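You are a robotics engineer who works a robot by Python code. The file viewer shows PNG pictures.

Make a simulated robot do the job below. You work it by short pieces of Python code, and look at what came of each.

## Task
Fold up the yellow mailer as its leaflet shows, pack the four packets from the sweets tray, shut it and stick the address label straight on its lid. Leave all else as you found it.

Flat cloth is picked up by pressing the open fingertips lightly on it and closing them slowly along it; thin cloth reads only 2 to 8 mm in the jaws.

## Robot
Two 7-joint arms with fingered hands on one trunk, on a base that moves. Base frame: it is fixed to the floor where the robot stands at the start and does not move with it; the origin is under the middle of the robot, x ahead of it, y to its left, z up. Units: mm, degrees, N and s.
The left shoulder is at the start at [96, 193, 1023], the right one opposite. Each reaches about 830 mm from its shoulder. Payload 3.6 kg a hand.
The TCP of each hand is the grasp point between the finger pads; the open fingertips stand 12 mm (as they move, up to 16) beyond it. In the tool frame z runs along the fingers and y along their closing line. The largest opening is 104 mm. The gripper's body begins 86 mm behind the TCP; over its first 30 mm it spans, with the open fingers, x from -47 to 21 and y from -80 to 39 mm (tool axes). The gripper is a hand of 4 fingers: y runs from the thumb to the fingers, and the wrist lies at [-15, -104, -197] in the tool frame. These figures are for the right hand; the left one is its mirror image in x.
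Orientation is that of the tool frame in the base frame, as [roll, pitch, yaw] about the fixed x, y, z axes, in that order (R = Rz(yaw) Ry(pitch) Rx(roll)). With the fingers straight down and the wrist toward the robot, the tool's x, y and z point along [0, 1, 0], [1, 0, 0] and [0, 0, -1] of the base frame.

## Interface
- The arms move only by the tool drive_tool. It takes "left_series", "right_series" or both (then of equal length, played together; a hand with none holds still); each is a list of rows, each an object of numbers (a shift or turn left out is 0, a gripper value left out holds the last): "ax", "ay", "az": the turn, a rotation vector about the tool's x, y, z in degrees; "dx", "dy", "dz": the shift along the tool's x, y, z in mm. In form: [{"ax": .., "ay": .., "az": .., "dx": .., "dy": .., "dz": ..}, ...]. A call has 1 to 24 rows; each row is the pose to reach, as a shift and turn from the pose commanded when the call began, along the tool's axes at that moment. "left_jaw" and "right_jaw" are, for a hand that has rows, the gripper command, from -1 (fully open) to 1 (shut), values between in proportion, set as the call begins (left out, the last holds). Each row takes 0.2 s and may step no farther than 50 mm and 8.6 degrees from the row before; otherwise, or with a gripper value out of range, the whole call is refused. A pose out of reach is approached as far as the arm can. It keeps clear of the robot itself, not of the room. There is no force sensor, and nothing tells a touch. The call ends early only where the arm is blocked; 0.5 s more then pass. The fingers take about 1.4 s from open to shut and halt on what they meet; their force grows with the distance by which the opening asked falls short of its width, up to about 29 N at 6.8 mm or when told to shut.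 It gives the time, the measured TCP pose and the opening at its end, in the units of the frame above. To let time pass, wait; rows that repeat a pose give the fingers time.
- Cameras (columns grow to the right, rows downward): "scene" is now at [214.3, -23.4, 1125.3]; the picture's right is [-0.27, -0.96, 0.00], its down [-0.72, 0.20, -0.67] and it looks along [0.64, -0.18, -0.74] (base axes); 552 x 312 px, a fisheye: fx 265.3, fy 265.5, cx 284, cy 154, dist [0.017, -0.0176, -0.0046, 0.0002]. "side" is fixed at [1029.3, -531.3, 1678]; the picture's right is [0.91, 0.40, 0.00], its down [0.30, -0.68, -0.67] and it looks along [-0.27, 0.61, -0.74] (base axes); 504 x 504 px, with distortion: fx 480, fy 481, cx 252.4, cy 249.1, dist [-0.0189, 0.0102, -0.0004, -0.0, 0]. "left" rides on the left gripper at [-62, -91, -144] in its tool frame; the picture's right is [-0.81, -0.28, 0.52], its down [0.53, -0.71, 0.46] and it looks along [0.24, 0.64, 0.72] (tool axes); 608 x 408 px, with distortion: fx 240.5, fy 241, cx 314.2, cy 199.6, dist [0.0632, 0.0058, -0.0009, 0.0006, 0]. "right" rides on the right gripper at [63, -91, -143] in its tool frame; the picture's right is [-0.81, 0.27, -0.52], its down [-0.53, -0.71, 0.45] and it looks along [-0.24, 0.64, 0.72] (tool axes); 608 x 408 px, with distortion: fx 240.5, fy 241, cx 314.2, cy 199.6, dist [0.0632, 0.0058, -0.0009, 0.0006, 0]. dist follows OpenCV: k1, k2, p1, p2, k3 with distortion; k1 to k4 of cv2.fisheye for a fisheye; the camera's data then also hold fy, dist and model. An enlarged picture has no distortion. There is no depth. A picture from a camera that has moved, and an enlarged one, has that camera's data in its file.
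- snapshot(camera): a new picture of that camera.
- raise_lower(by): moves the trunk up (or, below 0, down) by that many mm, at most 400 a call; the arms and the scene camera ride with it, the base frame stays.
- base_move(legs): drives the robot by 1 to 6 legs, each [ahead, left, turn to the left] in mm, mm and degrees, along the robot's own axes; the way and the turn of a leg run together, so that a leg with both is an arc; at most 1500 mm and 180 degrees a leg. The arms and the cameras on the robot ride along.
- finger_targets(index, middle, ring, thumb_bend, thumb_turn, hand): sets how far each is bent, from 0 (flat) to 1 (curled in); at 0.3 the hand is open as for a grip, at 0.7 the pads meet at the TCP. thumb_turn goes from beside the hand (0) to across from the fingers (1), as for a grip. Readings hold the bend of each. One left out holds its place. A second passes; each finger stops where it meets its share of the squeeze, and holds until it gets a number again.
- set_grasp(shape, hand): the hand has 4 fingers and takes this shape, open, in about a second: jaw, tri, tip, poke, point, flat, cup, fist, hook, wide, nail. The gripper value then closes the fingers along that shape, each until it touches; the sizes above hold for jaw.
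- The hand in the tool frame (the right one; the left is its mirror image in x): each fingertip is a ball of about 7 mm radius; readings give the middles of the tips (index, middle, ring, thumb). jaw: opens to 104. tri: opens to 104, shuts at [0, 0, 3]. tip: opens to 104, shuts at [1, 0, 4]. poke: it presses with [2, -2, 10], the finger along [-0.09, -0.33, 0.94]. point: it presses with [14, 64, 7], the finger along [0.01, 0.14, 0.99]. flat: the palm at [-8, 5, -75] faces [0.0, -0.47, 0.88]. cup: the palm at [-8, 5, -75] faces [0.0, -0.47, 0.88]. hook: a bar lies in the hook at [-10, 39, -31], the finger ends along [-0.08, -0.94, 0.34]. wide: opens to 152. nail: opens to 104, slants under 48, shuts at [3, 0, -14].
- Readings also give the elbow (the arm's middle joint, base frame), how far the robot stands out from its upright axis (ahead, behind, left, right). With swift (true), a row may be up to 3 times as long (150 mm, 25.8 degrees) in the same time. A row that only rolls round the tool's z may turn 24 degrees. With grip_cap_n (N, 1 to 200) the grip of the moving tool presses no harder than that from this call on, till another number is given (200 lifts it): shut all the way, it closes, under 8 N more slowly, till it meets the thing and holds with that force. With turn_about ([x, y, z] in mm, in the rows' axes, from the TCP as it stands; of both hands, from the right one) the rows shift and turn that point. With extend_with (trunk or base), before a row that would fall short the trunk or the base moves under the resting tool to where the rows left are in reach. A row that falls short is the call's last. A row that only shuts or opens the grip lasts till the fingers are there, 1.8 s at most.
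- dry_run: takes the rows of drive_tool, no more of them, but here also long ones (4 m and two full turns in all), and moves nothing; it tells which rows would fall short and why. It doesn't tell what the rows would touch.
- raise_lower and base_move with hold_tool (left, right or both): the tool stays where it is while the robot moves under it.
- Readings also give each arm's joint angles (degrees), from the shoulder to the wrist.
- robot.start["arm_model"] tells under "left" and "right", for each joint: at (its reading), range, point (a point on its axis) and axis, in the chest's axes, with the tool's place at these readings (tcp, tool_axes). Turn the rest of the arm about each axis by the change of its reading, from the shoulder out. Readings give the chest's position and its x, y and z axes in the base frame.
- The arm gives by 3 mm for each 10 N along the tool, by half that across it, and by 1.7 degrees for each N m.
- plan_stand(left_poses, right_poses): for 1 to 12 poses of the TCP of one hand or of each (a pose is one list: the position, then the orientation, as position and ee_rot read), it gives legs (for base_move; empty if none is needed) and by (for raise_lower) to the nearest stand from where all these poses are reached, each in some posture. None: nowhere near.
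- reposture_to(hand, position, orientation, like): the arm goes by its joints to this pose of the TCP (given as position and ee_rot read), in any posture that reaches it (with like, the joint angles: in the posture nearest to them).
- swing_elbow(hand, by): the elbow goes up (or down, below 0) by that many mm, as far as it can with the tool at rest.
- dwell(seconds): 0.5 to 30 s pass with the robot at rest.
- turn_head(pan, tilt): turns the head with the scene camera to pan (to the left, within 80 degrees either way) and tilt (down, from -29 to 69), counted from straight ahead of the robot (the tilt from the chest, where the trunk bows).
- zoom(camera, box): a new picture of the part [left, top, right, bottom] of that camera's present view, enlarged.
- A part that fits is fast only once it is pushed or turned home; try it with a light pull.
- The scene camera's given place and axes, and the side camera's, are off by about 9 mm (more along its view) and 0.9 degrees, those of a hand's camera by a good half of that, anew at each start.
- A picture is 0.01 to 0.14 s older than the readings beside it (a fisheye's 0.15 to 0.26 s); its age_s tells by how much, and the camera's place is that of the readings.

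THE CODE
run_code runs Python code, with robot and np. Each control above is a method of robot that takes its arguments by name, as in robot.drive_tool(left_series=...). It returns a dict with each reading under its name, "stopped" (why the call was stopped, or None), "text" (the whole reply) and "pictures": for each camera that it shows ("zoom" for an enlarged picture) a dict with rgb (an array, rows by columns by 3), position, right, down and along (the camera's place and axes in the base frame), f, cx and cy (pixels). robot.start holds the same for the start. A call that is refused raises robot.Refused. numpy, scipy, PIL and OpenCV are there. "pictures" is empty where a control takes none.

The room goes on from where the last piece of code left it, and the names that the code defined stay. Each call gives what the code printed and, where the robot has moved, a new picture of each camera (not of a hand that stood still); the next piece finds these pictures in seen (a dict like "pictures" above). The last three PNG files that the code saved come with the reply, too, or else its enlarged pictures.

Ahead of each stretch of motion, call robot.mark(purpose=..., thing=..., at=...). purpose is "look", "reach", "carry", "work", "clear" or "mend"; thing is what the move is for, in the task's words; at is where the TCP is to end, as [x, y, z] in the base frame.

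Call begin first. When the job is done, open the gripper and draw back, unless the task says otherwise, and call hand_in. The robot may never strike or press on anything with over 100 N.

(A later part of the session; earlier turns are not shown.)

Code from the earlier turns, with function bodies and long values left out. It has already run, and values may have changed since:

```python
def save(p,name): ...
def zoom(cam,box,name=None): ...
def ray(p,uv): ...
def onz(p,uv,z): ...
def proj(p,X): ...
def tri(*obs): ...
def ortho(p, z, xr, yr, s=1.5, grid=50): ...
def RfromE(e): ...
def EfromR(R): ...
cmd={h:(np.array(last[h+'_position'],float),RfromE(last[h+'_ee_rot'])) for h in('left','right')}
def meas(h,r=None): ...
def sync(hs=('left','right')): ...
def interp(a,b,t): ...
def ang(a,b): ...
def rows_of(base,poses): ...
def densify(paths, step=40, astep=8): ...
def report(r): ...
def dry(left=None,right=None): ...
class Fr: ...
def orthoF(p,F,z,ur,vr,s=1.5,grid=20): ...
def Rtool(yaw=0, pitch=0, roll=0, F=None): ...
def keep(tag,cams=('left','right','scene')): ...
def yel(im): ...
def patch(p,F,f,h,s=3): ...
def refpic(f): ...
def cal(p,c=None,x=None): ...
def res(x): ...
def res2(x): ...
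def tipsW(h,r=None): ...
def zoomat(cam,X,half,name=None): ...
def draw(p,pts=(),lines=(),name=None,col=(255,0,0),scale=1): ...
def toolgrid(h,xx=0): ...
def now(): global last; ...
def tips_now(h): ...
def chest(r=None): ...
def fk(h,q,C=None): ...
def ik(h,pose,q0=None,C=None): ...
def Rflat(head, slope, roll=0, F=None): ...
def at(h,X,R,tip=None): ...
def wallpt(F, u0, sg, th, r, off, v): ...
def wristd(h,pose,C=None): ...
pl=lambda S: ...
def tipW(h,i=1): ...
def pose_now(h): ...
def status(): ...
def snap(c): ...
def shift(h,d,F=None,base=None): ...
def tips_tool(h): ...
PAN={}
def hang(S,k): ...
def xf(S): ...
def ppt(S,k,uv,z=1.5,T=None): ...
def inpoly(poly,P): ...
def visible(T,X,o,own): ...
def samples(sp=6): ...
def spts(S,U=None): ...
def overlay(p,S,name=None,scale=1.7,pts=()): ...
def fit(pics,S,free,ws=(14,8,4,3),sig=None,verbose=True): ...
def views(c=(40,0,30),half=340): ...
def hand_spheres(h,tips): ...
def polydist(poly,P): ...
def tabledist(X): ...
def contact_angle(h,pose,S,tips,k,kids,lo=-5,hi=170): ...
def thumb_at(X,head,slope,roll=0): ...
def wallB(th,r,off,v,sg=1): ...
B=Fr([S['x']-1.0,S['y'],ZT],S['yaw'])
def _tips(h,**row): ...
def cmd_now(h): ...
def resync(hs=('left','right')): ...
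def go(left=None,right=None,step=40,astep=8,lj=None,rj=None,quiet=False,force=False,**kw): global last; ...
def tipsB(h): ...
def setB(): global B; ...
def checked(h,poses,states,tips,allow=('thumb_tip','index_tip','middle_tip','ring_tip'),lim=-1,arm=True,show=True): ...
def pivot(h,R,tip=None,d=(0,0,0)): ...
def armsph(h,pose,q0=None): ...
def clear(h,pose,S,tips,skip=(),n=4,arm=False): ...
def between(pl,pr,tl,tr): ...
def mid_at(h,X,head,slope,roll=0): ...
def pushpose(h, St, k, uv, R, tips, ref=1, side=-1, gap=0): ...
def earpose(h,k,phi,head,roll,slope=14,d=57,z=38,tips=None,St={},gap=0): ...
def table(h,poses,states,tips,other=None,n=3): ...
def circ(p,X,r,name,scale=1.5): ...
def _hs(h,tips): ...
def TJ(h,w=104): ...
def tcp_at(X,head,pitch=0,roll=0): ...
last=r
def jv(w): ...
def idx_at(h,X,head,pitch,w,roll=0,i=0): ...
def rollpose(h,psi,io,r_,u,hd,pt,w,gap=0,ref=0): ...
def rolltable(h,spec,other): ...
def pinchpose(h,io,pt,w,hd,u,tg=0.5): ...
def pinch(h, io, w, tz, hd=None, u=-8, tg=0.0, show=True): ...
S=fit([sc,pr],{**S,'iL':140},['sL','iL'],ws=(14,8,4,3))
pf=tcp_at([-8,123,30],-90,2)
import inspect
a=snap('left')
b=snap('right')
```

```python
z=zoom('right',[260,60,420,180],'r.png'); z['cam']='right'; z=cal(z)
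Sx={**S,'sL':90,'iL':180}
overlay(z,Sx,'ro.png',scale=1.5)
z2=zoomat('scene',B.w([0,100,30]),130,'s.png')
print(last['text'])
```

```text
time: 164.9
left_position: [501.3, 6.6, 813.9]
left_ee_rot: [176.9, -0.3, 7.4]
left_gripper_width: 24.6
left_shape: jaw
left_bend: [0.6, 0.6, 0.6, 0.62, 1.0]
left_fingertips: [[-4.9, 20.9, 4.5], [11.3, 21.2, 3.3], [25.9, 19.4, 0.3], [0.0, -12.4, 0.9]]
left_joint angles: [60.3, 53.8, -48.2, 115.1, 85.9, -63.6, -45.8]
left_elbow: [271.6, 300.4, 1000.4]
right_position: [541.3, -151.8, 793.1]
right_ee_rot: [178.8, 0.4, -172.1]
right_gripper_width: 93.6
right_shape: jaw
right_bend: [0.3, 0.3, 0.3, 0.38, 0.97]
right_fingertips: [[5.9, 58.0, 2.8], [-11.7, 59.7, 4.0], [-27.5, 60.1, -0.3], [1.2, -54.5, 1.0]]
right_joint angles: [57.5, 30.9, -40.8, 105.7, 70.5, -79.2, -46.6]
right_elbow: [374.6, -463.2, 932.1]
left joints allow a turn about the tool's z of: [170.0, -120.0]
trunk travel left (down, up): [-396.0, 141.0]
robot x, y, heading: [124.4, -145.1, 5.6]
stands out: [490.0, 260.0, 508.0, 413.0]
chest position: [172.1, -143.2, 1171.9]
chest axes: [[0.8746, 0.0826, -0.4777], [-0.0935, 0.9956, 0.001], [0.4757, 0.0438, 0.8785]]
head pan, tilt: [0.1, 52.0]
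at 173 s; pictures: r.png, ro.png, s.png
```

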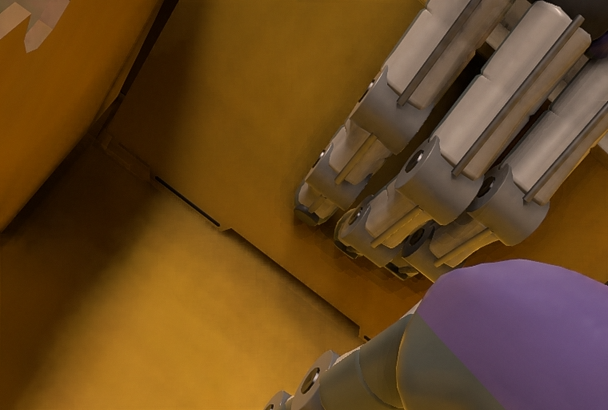

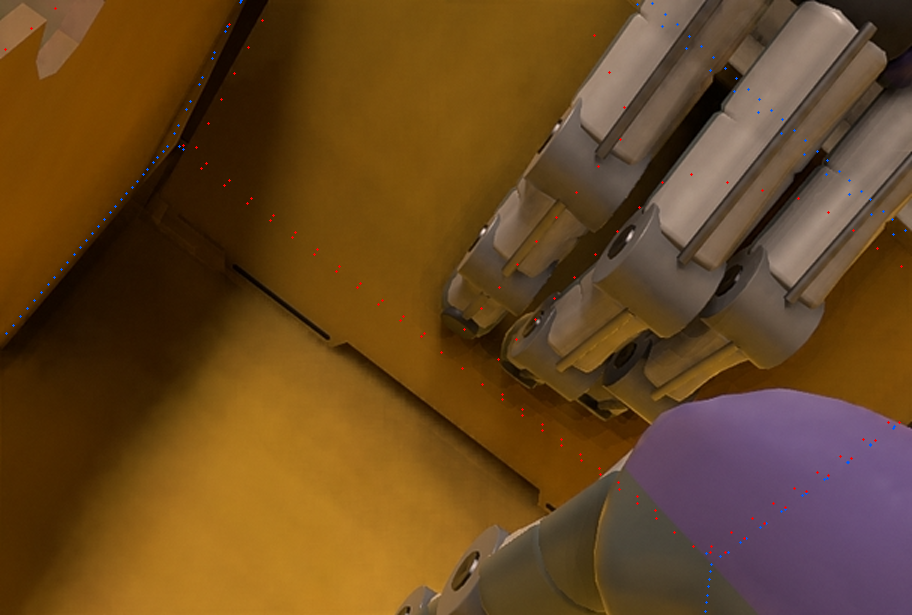

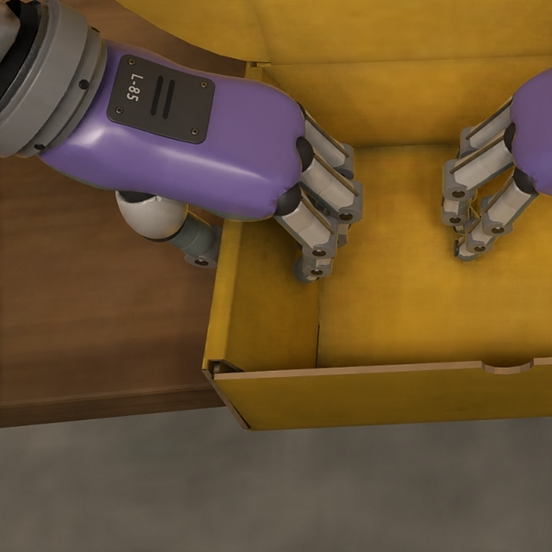

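```python
p=tcp_at([-8,121,37],-90,2)
robot.mark(purpose='work',thing='left inner flap of the mailer',at=list(p[0]))
go(left=[p],lj=1,step=4,grip_cap_n=200)
robot.dwell(seconds=0.6)
status(); print(tipsB('left'))
z=zoom('right',[260,60,420,180],'r.png')
z2=zoomat('scene',B.w([0,100,30]),130,'s.png')
```

```text
t=174.3 stopped=None
 left: [501.4   9.3 813.7] rot [177.3   0.    7.6] err [ 0.1 -0.8 -0.3] 0.7deg w=22.8 q=[ 60.  54. -48. 115.  85. -64. -45.] elbow [ 272.  300. 1000.]
 right: [ 542.4 -150.2  793.1] rot [ 178.7    0.3 -172. ] err [0.9 1.6 6.6] 1.3deg w=93.6 q=[ 58.  31. -41. 106.  70. -79. -46.] elbow [ 377. -462.  929.]
 TEXT: ["left joints allow a turn about the tool's z of: [170.0, -120.0]"]
left pos [502.   11.1 812.6] err [ 0.8  1.  -1.4] rot err [-0.6 -0.3 -0.1] tip err [ 0.5  1.1 -0.3]
right pos [ 543.5 -150.9  792.7] err [2.  0.9 6.2] rot err [ 1.4  0.  -0. ] tip err [2.  0.4 8.8]
[[-13.2 106.7  33.1]
 [  2.9 106.4  33.1]
 [ 18.9 105.3  38.2]
 [ -7.6 132.2  34.9]]
at 176 s; pictures: scene, left, side, r.png, s.png
```

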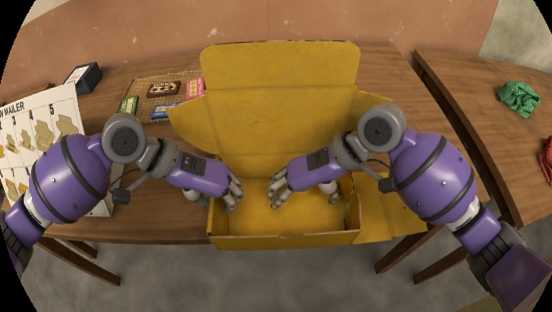

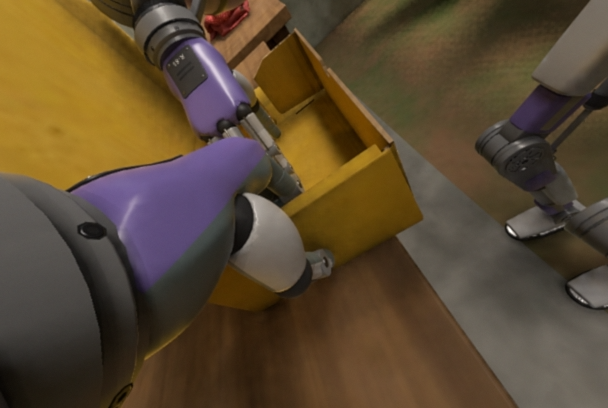

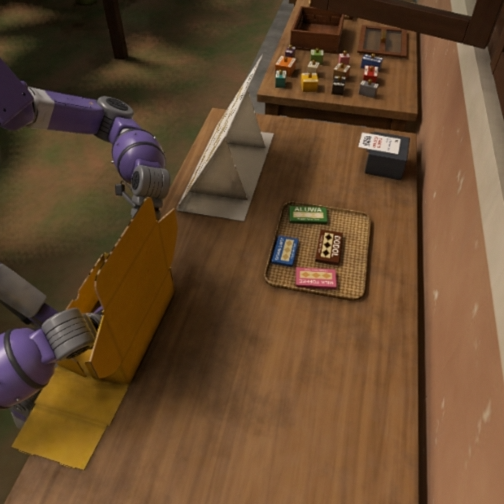

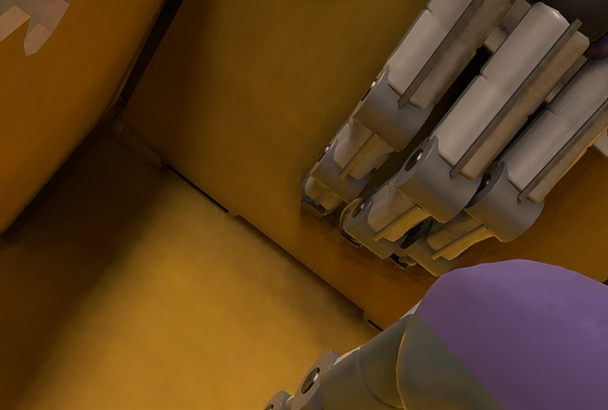

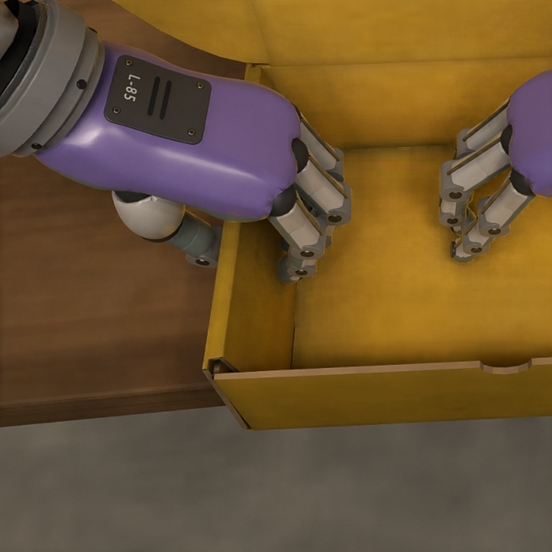

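```python
status(); print(tipsB('left'))
r=robot.snapshot(camera='right'); print(r['text'][:900])
z=zoom('right',[275,85,365,165],'r.png'); z['cam']='right'; z=cal(z)
Sx={**S,'sL':90,'iL':180}
pts=[B.w([u,v,3]) for u in(-59,-26,26,59) for v in (118,121)]
overlay(z,Sx,'ro.png',scale=1.5,pts=pts)
z2=zoomat('scene',B.w([-30,110,20]),70,'s.png')
```

```text
left pos [501.9  14.2 811.3] err [ 0.6  4.1 -2.7] rot err [-0.2 -0.1 -0.1] tip err [ 0.3  4.1 -2.3]
right pos [ 543.3 -151.1  792.5] err [1.8 0.8 6. ] rot err [1.5 0.  0. ] tip err [1.8 0.2 8.8]
[[-11.6 114.3  31.4]
 [  4.4 113.1  31.4]
 [ 20.5 112.9  34.5]
 [ -8.1 132.   34.3]]
taken
at 179 s; pictures: scene, left, side, r.png, ro.png, s.png
```

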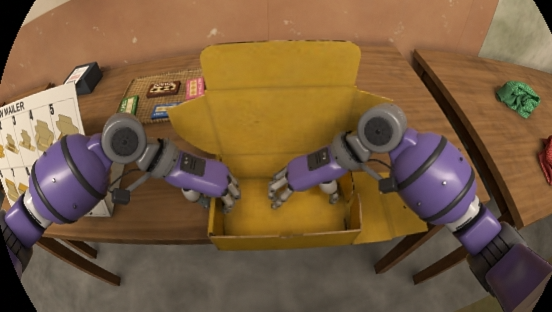

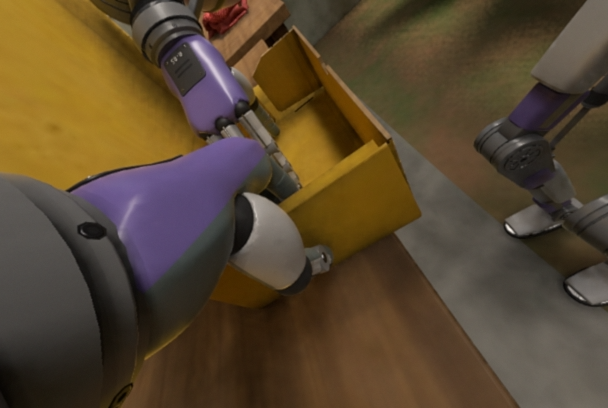

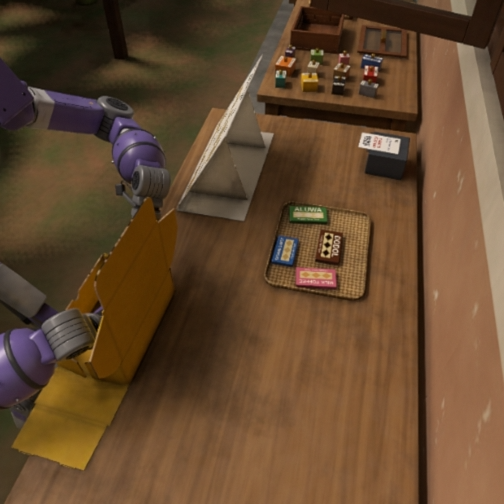

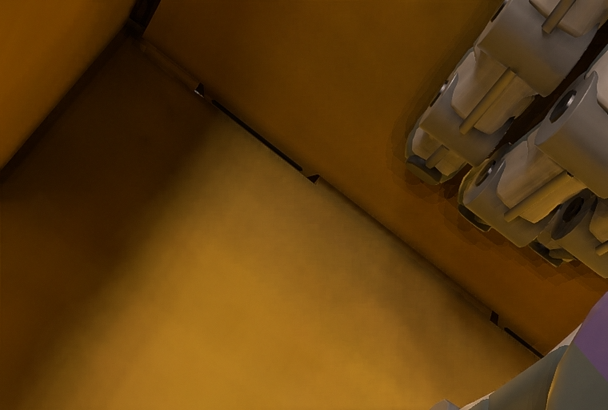

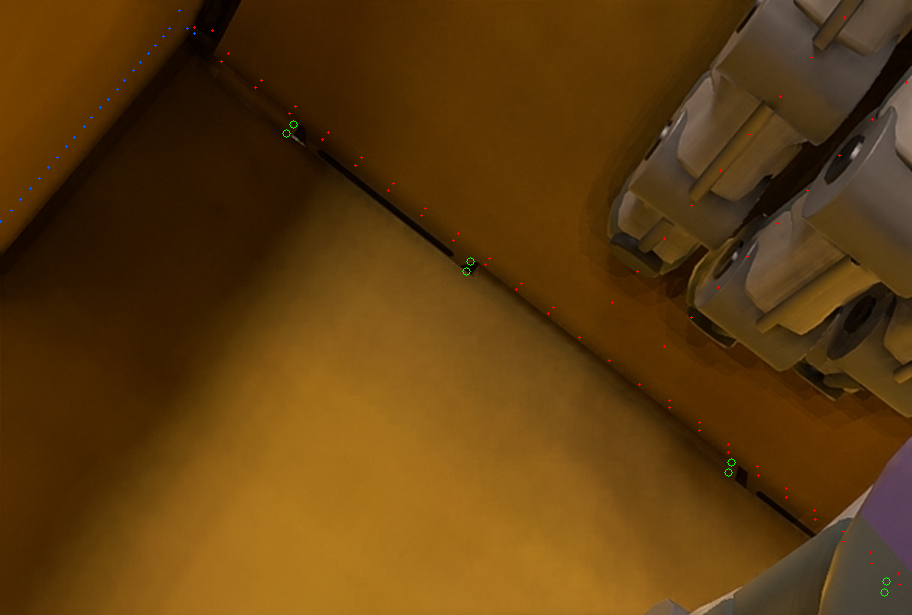

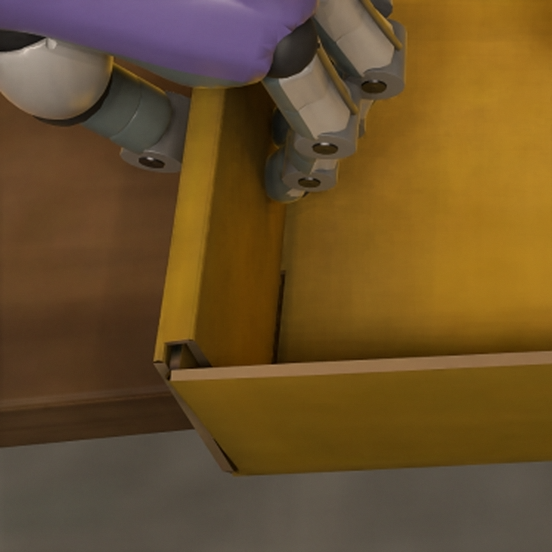

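```python
S['sL']=90; S['iL']=180
sc,sd=views(c=(20,-60,40),half=330)
S2=fit([sc,sd],S,['x','y','yaw','F','K','sR','iR','wR','wL','lid','eFR','eKR'],ws=(8,4,3))
overlay(sc,S2,'a.png'); overlay(sd,S2,'b.png')
```

```text
{'x': 525.8, 'y': -109.5, 'yaw': 8.1, 'F': 88.3, 'K': 90.0, 'sR': 1.8, 'iR': -2.8, 'wR': -5.1, 'wL': -1.2, 'lid': 0.3, 'eFR': 82.5, 'eKR': 83.5} med res 0.48 891
at 182 s; pictures: a.png, b.png
```

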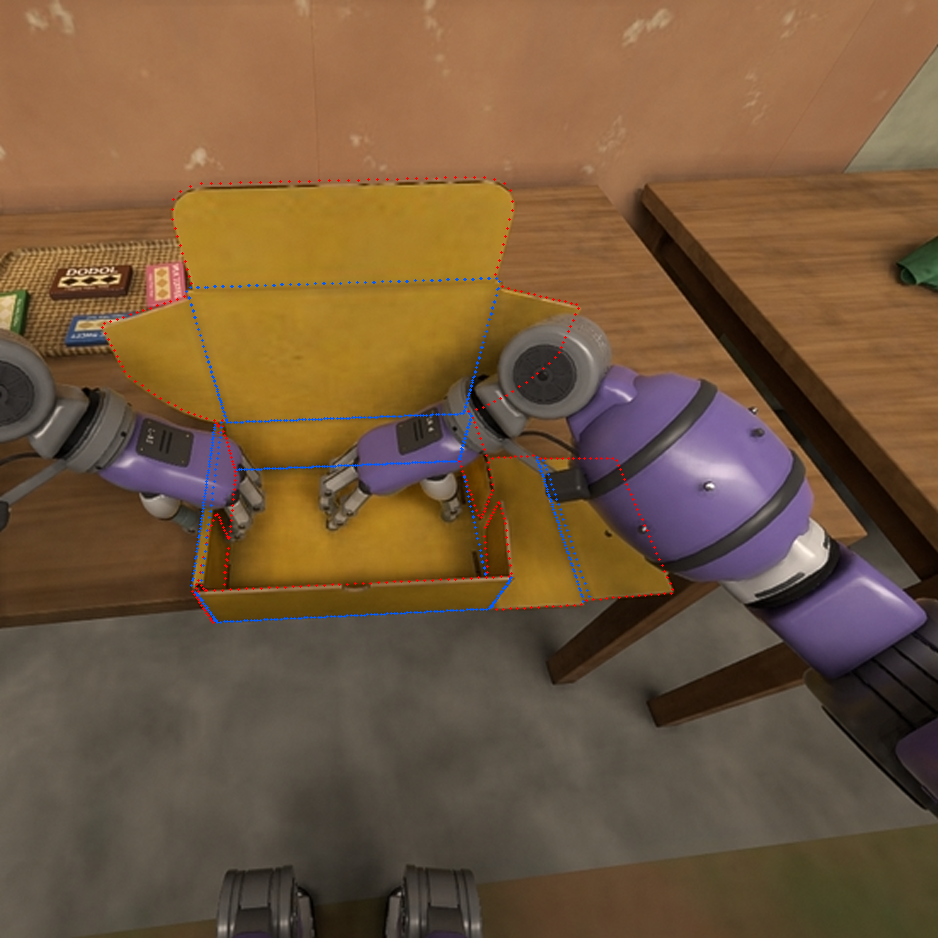

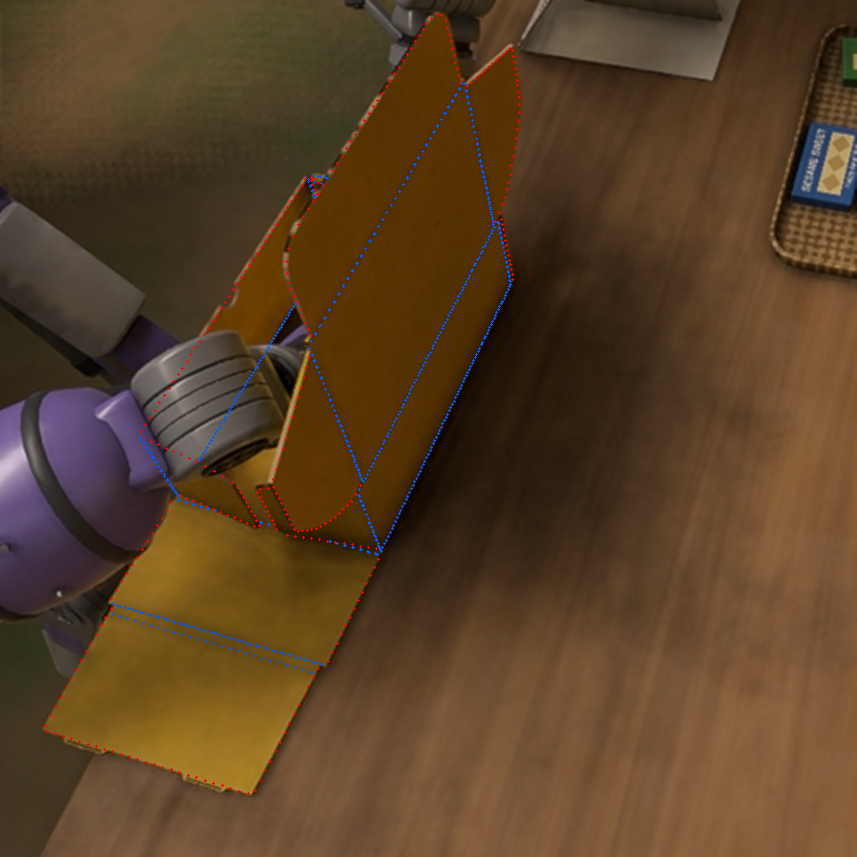

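```python
S.update({k:S2[k] for k in('x','y','yaw','F','K','wR','wL','eFR','eKR')}); setB()
def scan(paths,tips,St=None,step=12,astep=4,skip=(),show=True):
    St={**S,**(St or {})}; hs=list(paths); prev={h:cmd[h] for h in hs}; worst=99
    for i in range(len(paths[hs[0]])):
        k=max(max(int(np.ceil(np.linalg.norm(paths[h][i][0]-prev[h][0])/step)),int(np.ceil(ang(prev[h][1],paths[h][i][1])/astep))) for h in hs); k=max(k,1)
        res={h:{} for h in hs}; bb=(999,)
        for j in range(1,k+1):
            ps={h:interp(prev[h],paths[h][i],j/k) for h in hs}; tt={h:(tips[h][i] if isinstance(tips[h],list) else tips[h]) for h in hs}
            for h in hs:
                for d,kk,nm in clear(h,ps[h],St,tt[h],arm=True,n=4,skip=skip):
                    if kk not in res[h] or d<res[h][kk][0]: res[h][kk]=(d,kk,nm)
            if len(hs)==2: bb=min(bb,between(ps['left'],ps['right'],tt['left'],tt['right']))
        for h in hs:
            r_=sorted(res[h].values())[:3]; worst=min(worst,r_[0][0])
            if show: print(i,h[0],np.round(B.l(paths[h][i][0])),r_,round(wristd(h,paths[h][i])[1]))
        if len(hs)==2 and show: print('   between',bb)
        prev={h:paths[h][i] for h in hs}
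    return worst
R0=idx_at('right',[-108,-203,-27],22,65,68,-8,1)
print(B.l(R0[0]))
Lp=[tcp_at([-8,120,50],-90,2),tcp_at([-8,116,108],-90,2),tcp_at([0,80,118],-90,0),tcp_at([8,45,100],-90,0),tcp_at([10,42,45],-90),tcp_at([10,42,20],-90)]
Rp=[tcp_at([5,-42,35],90),tcp_at([-8,-45,105],90),tcp_at([-35,-100,125],80,12),tcp_at([-85,-175,105],55,38),tcp_at([-125,-205,20],32,58,-5),R0]
print(scan({'left':Lp,'right':Rp},{'left':[TJ('left',50)]*2+[TJ('left',104)]*4,'right':[TJ('right',104)]*2+[TJ('right',68)]*4}))
dry(Lp,Rp)
```

```text
[-132.4 -206.2  -62.3]
0 l [ -8. 120.  50.] [(15.7, 'sL', 'thumb'), (16.9, 'pL', 'thumb'), (21.1, 'eFL', 'index_tip')] 363
0 r [  5. -42.  35.] [(3.5, 'base', 'middle_tip'), (6.5, 'table', 'middle_tip'), (13.7, 'wR', 'wrist')] 396
   between (34.3, 'middle', 'middle')
1 l [ -8. 116. 108.] [(13.5, 'sL', 'thumb_tip'), (13.6, 'pL', 'thumb_tip'), (20.1, 'iL', 'thumb_tip')] 344
1 r [ -8. -45. 105.] [(19.7, 'eKR', 'thumb_tip'), (20.2, 'wR', 'wrist'), (20.7, 'eFR', 'thumb_tip')] 362
   between (31.0, 'middle', 'middle')
2 l [  0.  80. 118.] [(23.4, 'pL', 'thumb_tip'), (23.4, 'sL', 'thumb_tip'), (26.5, 'iL', 'thumb_tip')] 350
2 r [ -35. -100.  125.] [(18.4, 'eFR', 'thumb_tip'), (42.3, 'F', 'thumb_tip'), (42.7, 'eKR', 'thumb_tip')] 320
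   between (31.3, 'middle', 'middle')
3 l [  8.  45. 100.] [(8.1, 'iL', 'thumb_tip'), (8.1, 'pL', 'thumb_tip'), (11.1, 'sL', 'thumb_tip')] 365
3 r [ -85. -175.  105.] [(22.2, 'eFR', 'thumb_tip'), (34.9, 'F', 'thumb_tip'), (60.1, 'eKR', 'thumb_tip')] 300
   between (68.1, 'middle', 'middle')
4 l [10. 42. 45.] [(5.8, 'iL', 'thumb_tip'), (5.8, 'pL', 'thumb_tip'), (9.2, 'eKL', 'thumb_tip')] 385
4 r [-125. -205.   20.] [(26.0, 'F', 'index_tip'), (26.6, 'eFR', 'index_tip'), (36.7, 'sR', 'thumb_tip')] 383
   between (137.6, 'index', 'index_tip')
5 l [10. 42. 20.] [(5.5, 'base', 'middle_tip'), (8.1, 'iL', 'thumb_tip'), (8.5, 'table', 'middle_tip')] 394
5 r [-132. -206.  -62.] [(10.5, 'sR', 'ring_tip'), (13.3, 'iR', 'ring_tip'), (13.3, 'pR', 'ring_tip')] 473
   between (185.7, 'index_tip', 'index_tip')
3.5
every row is in reach
left fingertips at the last pose, as now bent (base frame): [[526.0, -78.0, 794.0], [542.0, -76.0, 794.0], [558.0, -74.0, 798.0], [528.0, -60.0, 797.0]]
right fingertips at the last pose, as now bent (base frame): [[441.0, -307.0, 766.0], [450.0, -321.0, 768.0], [455.0, -336.0, 772.0], [408.0, -349.0, 665.0]]
at 184 s; pictures: scene, side
```

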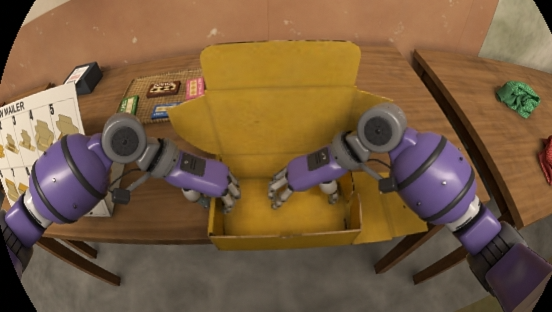

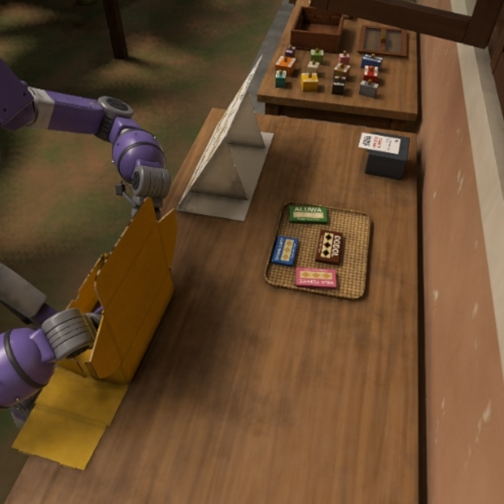

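```python
robot.mark(purpose='clear',thing='left side wall of the mailer',at=list(Lp[1][0]))
go(left=[tcp_at([-8,123,35],-90,2)]*1+[tcp_at([-8,122.5,37],-90,2),Lp[0],Lp[1]],lj=jv(50),step=[10,10,8,25])
z=zoom('right',[260,60,420,180],'r.png')
z2=zoomat('scene',B.w([0,100,30]),130,'s.png')
```

```text
t=185.8 stopped=None
 left: [503.7   3.8 885.7] rot [178.   0.   8.] err [ 2.1 -0.5  0.7] 0.1deg w=49.0 q=[ 68.  54. -45. 121.  89. -71. -36.] elbow [ 290.  305. 1021.]
 right: [ 541.6 -151.   793.2] rot [ 179.     0.3 -172. ] err [0.1 0.8 6.7] 1.1deg w=95.8 q=[ 58.  31. -41. 106.  70. -79. -46.] elbow [ 375. -464.  930.]
 TEXT: ["left joints allow a turn about the tool's z of: [170.0, -70.0]"]
at 186 s; pictures: scene, left, side, r.png, s.png
```

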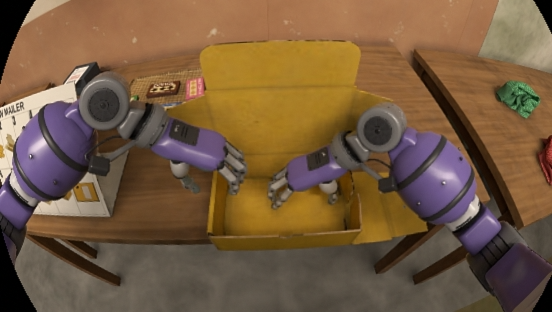

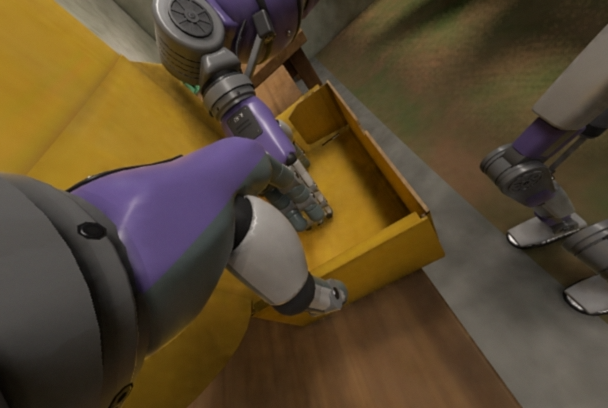

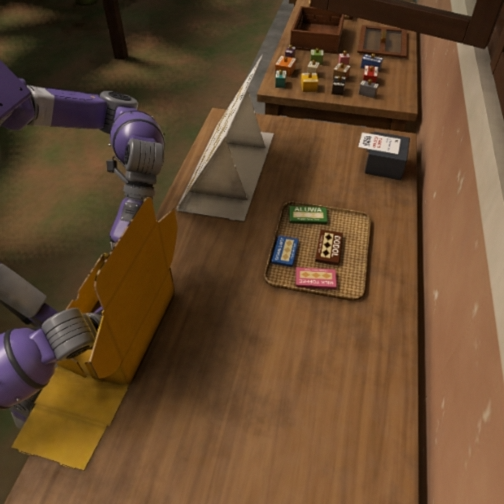

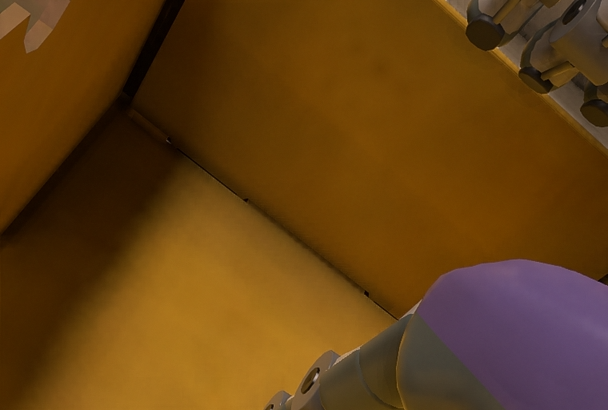

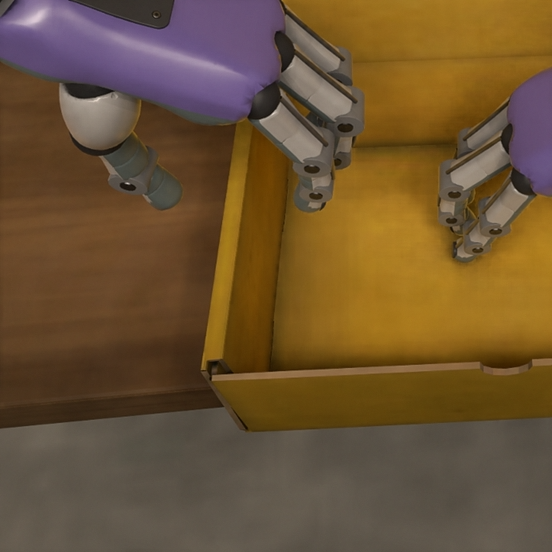

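```python
HL=tcp_at([10,43,9.5],-90)
Lp2=[tcp_at([-7,114,112],-90,2),tcp_at([-4,104,118],-90,1),tcp_at([3,62,116],-90,0),tcp_at([9,43,90],-90,0),tcp_at([10,43,35],-90),HL]
w=scan({'left':Lp2[:5]+[Lp[5]],'right':Rp},{'left':[TJ('left',80)]+[TJ('left',104)]*5,'right':[TJ('right',90)]+[TJ('right',68)]*5})
assert w>2
robot.mark(purpose='reach',thing='right side wall of the mailer',at=list(R0[0]))
go(left=Lp2,right=Rp,lj=-1,rj=jv(68),step=[25,40,40,40,35,22])
status()
sc,sd=views(c=(20,-60,40),half=330)
S2=fit([sc,sd],S,['x','y','yaw','F','K','wR','wL','lid','eFR','eKR'],ws=(8,4,3))
overlay(sc,S2,'a.png')
```

```text
0 l [ -7. 114. 112.] [(30.9, 'pL', 'thumb_tip'), (30.9, 'sL', 'thumb_tip'), (36.9, 'iL', 'thumb_tip')] 345
0 r [  5. -42.  35.] [(1.9, 'base', 'middle_tip'), (4.9, 'table', 'middle_tip'), (13.7, 'wR', 'wrist')] 397
   between (46.3, 'middle_tip', 'middle')
1 l [ -4. 104. 118.] [(37.6, 'pL', 'thumb_tip'), (37.6, 'sL', 'thumb_tip'), (41.9, 'wL', 'flange')] 345
1 r [ -8. -45. 105.] [(20.2, 'wR', 'wrist'), (23.3, 'lid', 'wrist'), (25.7, 'tuck', 'wrist')] 362
   between (14.3, 'middle', 'middle')
2 l [  3.  62. 116.] [(18.6, 'pL', 'thumb_tip'), (18.7, 'iL', 'thumb_tip'), (18.9, 'sL', 'thumb_tip')] 355
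2 r [ -35. -100.  125.] [(18.4, 'eFR', 'thumb_tip'), (42.3, 'F', 'thumb_tip'), (42.7, 'eKR', 'thumb_tip')] 320
   between (18.3, 'middle', 'middle')
3 l [ 9. 43. 90.] [(5.4, 'iL', 'thumb_tip'), (5.4, 'pL', 'thumb_tip'), (10.7, 'sL', 'thumb_tip')] 369
3 r [ -85. -175.  105.] [(22.2, 'eFR', 'thumb_tip'), (34.9, 'F', 'thumb_tip'), (60.1, 'eKR', 'thumb_tip')] 300
   between (54.8, 'middle', 'middle')
4 l [10. 43. 35.] [(7.1, 'iL', 'thumb_tip'), (7.5, 'pL', 'thumb_tip'), (9.6, 'eKL', 'thumb_tip')] 388
4 r [-125. -205.   20.] [(26.0, 'F', 'index_tip'), (26.6, 'eFR', 'index_tip'), (36.7, 'sR', 'thumb_tip')] 383
   between (137.7, 'index', 'index_tip')
5 l [10. 42. 20.] [(5.5, 'base', 'middle_tip'), (7.2, 'iL', 'thumb_tip'), (8.5, 'table', 'middle_tip')] 395
5 r [-132. -206.  -62.] [(10.5, 'sR', 'ring_tip'), (13.3, 'iR', 'ring_tip'), (13.3, 'pR', 'ring_tip')] 473
   between (186.7, 'index_tip', 'index_tip')
Traceback (most recent call last):
  File "code92", line 4, in <module>
    assert w>2
           ^^^
AssertionError
at 186 s; pictures: none, as the robot has not moved
```

```python
robot.mark(purpose='reach',thing='right side wall of the mailer',at=list(R0[0]))
go(left=Lp2,right=Rp,lj=-1,rj=jv(68),step=[25,40,40,40,35,22])
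status()
sc,sd=views(c=(20,-60,40),half=330)
S2=fit([sc,sd],S,['x','y','yaw','F','K','wR','wL','lid','eFR','eKR'],ws=(8,4,3))
overlay(sc,S2,'a.png')
```

```text
t=190.8 stopped=None
 left: [529.5 -64.3 793.3] rot [178.8  -0.3   7.9] err [-0.2  1.2  6.8] 1.2deg w=101.9 q=[ 66.  40. -56. 109.  74. -65. -37.] elbow [323. 249. 969.]
 right: [ 424.2 -332.4  713.3] rot [115.    8.2 119.8] err [ 0.6 -0.2 -1.4] 0.3deg w=67.7 q=[  -8.   -1.   24.   87.  138.  -72. -143.] elbow [  43. -357.  895.]
 TEXT: ["left joints allow a turn about the tool's z of: [170.0, -150.0]", "right joints allow a turn about the tool's z of: [10.0, -70.0]"]
left pos [530.9 -63.6 791.3] err [1.2 1.9 4.8] rot err [-1.3 -0.6 -0.2] tip err [0.7 2.2 7.4]
right pos [ 421.9 -333.3  713.6] err [-1.7 -1.1 -1.1] rot err [-0.2  0.   0. ] tip err [-1.7 -0.8 -1.2]
{'x': 525.8, 'y': -109.5, 'yaw': 8.0, 'F': 88.4, 'K': 89.5, 'wR': -3.4, 'wL': -1.4, 'lid': 0.9, 'eFR': 81.2, 'eKR': 83.5} med res 0.5 1064
at 191 s; pictures: scene, right, left, side, a.png
```

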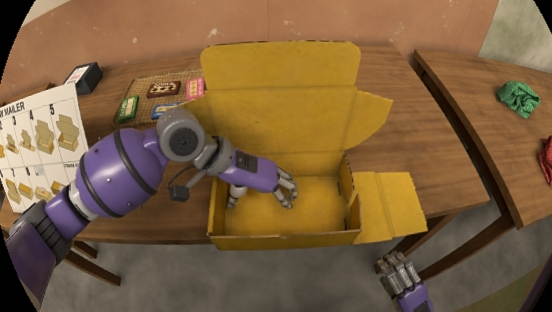

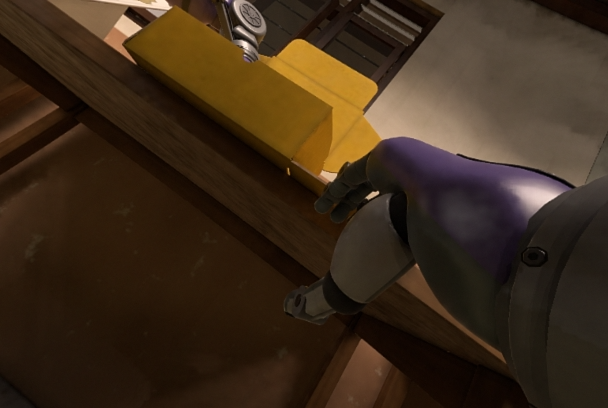

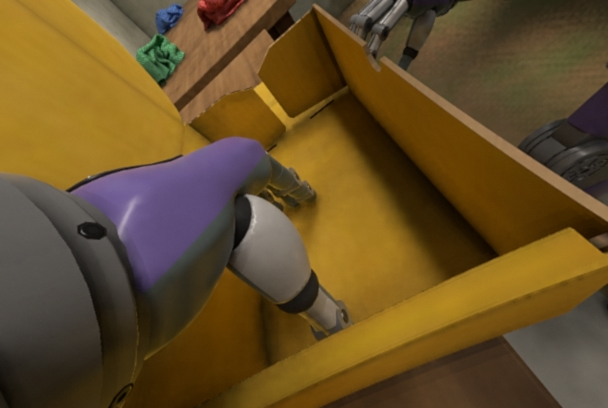

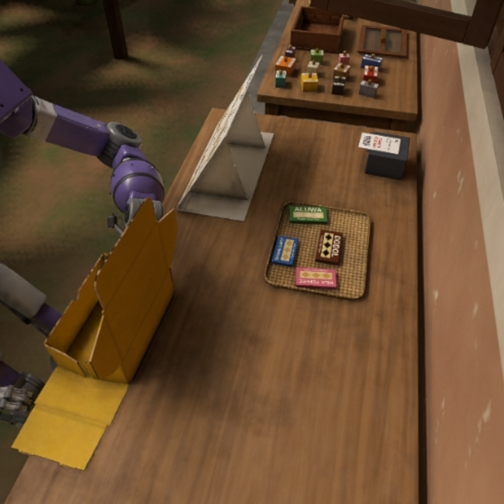

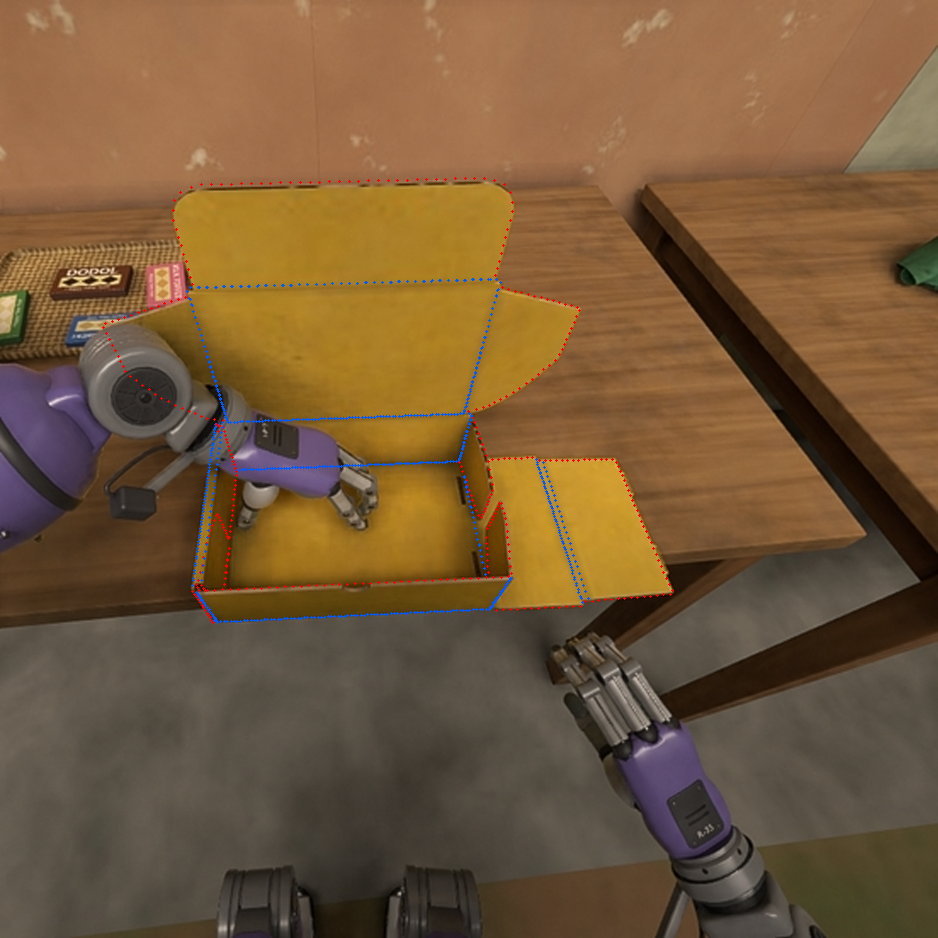

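```python
S.update({k:S2[k] for k in('x','y','yaw','F','K','wR','wL','eFR','eKR')}); setB()
T68=TJ('right',68); hd,pt,ro=22,65,-8
p1=idx_at('right',[-72,-203,-25],hd,pt,68,ro,1); p2=idx_at('right',[-71,-202,13],hd,pt,68,ro,1)
for p_,s_ in((p1,0),(p2,26)): print(clear('right',p_,{**S,'sR':s_},T68,arm=True))
spec=((36,-58,64),(52,-54,66))
Sw=[pushpose('right',dict(sR=ps_),'sR',(u,-126.7-r_),Rtool(hd,pt-(ps_-26)/5,ro*max(0,1-ps_/50),B),T68,ref=0,gap=0) for ps_,u,r_ in spec]
table('right',Sw,[dict(sR=s_[0]) for s_ in spec],T68,n=4)
spec1=((64,8,6,-48,28,58,68),(76,18,28,-38,40,58,68),(86,32,48,-24,53,57,68))
spec2=((90,36,52,-18,59,55,68),(90,54,55,-14,65,52,68),(90,72,57,-10,73,41,68),(90,92,57,-8,80,27,68))
W1=rolltable('right',spec1,pose_now('left')); W2=rolltable('right',spec2,pose_now('left'))
A1=[pinch('right',96,68,63,hd=85,tg=1.5),pinch('right',106,61,60,tg=1.5),pinch('right',120,61,56,tg=1)]
A2=[pinch('right',130,48,53,tg=1.5),pinch('right',140,48,43,tg=1)]
dry(right=[p1,p2]+Sw+W1+W2+A1+A2);
```

```text
[(-0.3, 'sR', 'middle'), (1.5, 'iR', 'ring'), (2.4, 'pR', 'ring'), (21.9, 'table', 'ring_tip')]
[(-0.8, 'sR', 'middle'), (2.4, 'pR', 'middle'), (3.2, 'iR', 'middle'), (25.9, 'table', 'middle_tip')]
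{'sR': 36} [ -51.1 -204.8   24.6] [(-1.9, 'iR', 'middle'), (-0.2, 'sR', 'index'), (2.0, 'pR', 'index'), (19.4, 'table', 'middle_tip')] 421 [ 135.  -56. -127.] 0.0 
{'sR': 52} [ -47.1 -194.2   44.4] [(-0.1, 'iR', 'index'), (-0.1, 'pR', 'index'), (0.0, 'sR', 'index'), (37.3, 'table', 'middle_tip')] 387 [ 131.  -47. -120.] 0.0 
(64, 8) F [ -48.  -176.4   86. ] T [ -85.8 -203.3   16.8] [(-0.0, 'iR', 'index_tip'), (1.8, 'pR', 'index_tip'), (6.7, 'sR', 'index_tip'), (37.9, 'eFR', 'index_tip')] 353 160.6
(76, 18) F [ -38.  -154.6  118. ] T [ -69.4 -188.8   48.9] [(0.0, 'iR', 'index_tip'), (20.4, 'pR', 'index_tip'), (26.9, 'sR', 'index_tip'), (34.8, 'eFR', 'index_tip')] 347 147.1
(86, 32) F [ -24.  -116.6  138.3] T [ -47.6 -157.9   69.9] [(0.0, 'iR', 'index_tip'), (16.3, 'sR', 'thumb_tip'), (18.4, 'eFR', 'thumb_tip'), (19.6, 'pR', 'thumb_tip')] 353 122.5
(90, 36) F [ -18.  -101.4  139. ] T [ -38.4 -146.9   72.4] [(-0.0, 'iR', 'index_tip'), (6.1, 'eFR', 'thumb_tip'), (10.2, 'sR', 'thumb_tip'), (14.0, 'pR', 'thumb_tip')] 362 110.5
(90, 54) F [-14.  -84.5 130.9] T [ -30.9 -135.    66.9] [(-6.7, 'eFR', 'thumb_tip'), (-1.7, 'sR', 'thumb_tip'), (-0.0, 'iR', 'index_tip'), (9.9, 'pR', 'thumb')] 373 92.2
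(90, 72) F [-10.  -71.4 116.9] T [ -23.  -134.5   64.2] [(-8.4, 'eFR', 'thumb_tip'), (-2.2, 'sR', 'thumb_tip'), (-0.0, 'iR', 'index_tip'), (7.9, 'pR', 'thumb')] 377 71.5
(90, 92) F [ -8.  -64.7  97.5] T [ -15.1 -139.6   61.9] [(-4.6, 'eFR', 'thumb_tip'), (-0.2, 'iR', 'middle_tip'), (2.9, 'sR', 'thumb_tip'), (9.3, 'pR', 'thumb')] 379 51.6
(96, 68, 63) res 0.3 pitch 23.5 r 59 tcp [  -4.8 -101.5   83.6] [(-7.1, 'eFR', 'thumb_tip'), (0.7, 'iR', 'middle_tip'), (1.5, 'sR', 'thumb_tip'), (5.6, 'eKR', 'thumb_tip')]
(106, 61, 60) res 0.1 pitch 20.5 r 54 tcp [  -8.  -103.7   77.6] [(-7.1, 'eFR', 'thumb_tip'), (0.9, 'iR', 'middle_tip'), (1.5, 'sR', 'thumb_tip'), (5.6, 'eKR', 'thumb_tip')]
(120, 61, 56) res 0.2 pitch 10.0 r 61 tcp [  -8.  -100.5   67. ] [(-7.6, 'eFR', 'thumb_tip'), (0.8, 'iR', 'middle_tip'), (1.0, 'sR', 'thumb_tip'), (4.2, 'pR', 'thumb')]
(130, 48, 53) res 0.0 pitch 12.5 r 49 tcp [  -8.  -107.9   64.3] [(-7.0, 'eFR', 'thumb_tip'), (1.0, 'iR', 'middle_tip'), (1.5, 'sR', 'thumb_tip'), (5.5, 'eKR', 'thumb_tip')]
(140, 48, 43) res 0.0 pitch 8.0 r 58 tcp [  -8.  -106.6   51.9] [(-7.5, 'eFR', 'thumb_tip'), (1.0, 'iR', 'middle_tip'), (1.0, 'sR', 'thumb_tip'), (5.2, 'eKR', 'thumb_tip')]
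every row is in reach
right fingertips at the last pose, as now bent (base frame): [[521.0, -176.0, 831.0], [538.0, -174.0, 831.0], [553.0, -171.0, 834.0], [538.0, -257.0, 820.0]]
at 191 s; pictures: scene, side
```

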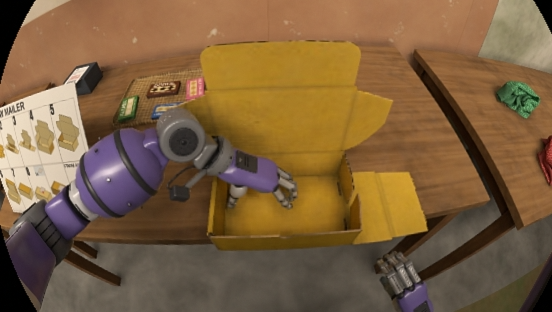

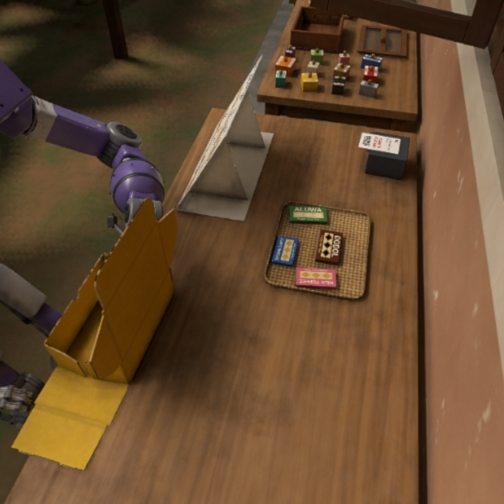

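```python
robot.mark(purpose='work',thing='right side wall of the mailer',at=list(W1[-1][0]))
go(right=[p1,p2]+Sw+W1,step=[16,11,13,13,15,15,14],astep=5); status(); print(tipsB('right'))
sc,ps=views((0,-90,80),190); S2=fit([sc,ps],{**S,'sR':86,'iR':30,'eFR':87,'eKR':87},['x','y','yaw','sR','iR','F','K','wR'],ws=(20,14,8,4,3))
overlay(sc,S2,'a.png');overlay(ps,S2,'b.png');
```

```text
t=195.5 stopped=None
 left: [531.5 -66.2 793. ] rot [178.6  -0.4   8.2] err [ 1.8 -0.7  6.5] 1.5deg w=94.1 q=[ 66.  40. -56. 109.  74. -65. -36.] elbow [326. 245. 967.]
 right: [ 510.5 -254.5  883.4] rot [123.1   0.  150.7] err [ 0.6  1.  -1. ] 0.3deg w=67.3 q=[  1.  34.   8. 120. 128. -45. -92.] elbow [ 132. -518.  920.]
 TEXT: ["right joints allow a turn about the tool's z of: [70.0, -180.0]"]
left pos [532.3 -64.2 793.7] err [2.6 1.3 7.2] rot err [-1.2 -0.7  0.1] tip err [2.6 1.8 9.7]
right pos [ 510.7 -256.8  884. ] err [ 0.8 -1.3 -0.4] rot err [ 0.1  0.1 -0. ] tip err [ 1.  -1.5 -0.4]
[[ -24.7 -119.5  139.7]
 [ -10.9 -129.5  139.7]
 [   0.6 -141.3  141.6]
 [ -47.6 -159.5   70.6]]
{'x': 529.8, 'y': -112.3, 'yaw': 9.3, 'sR': 92.4, 'iR': 24.4, 'F': 87.2, 'K': 89.3, 'wR': -4.8} med res 0.56 656
at 196 s; pictures: scene, right, left, side, a.png, b.png
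```

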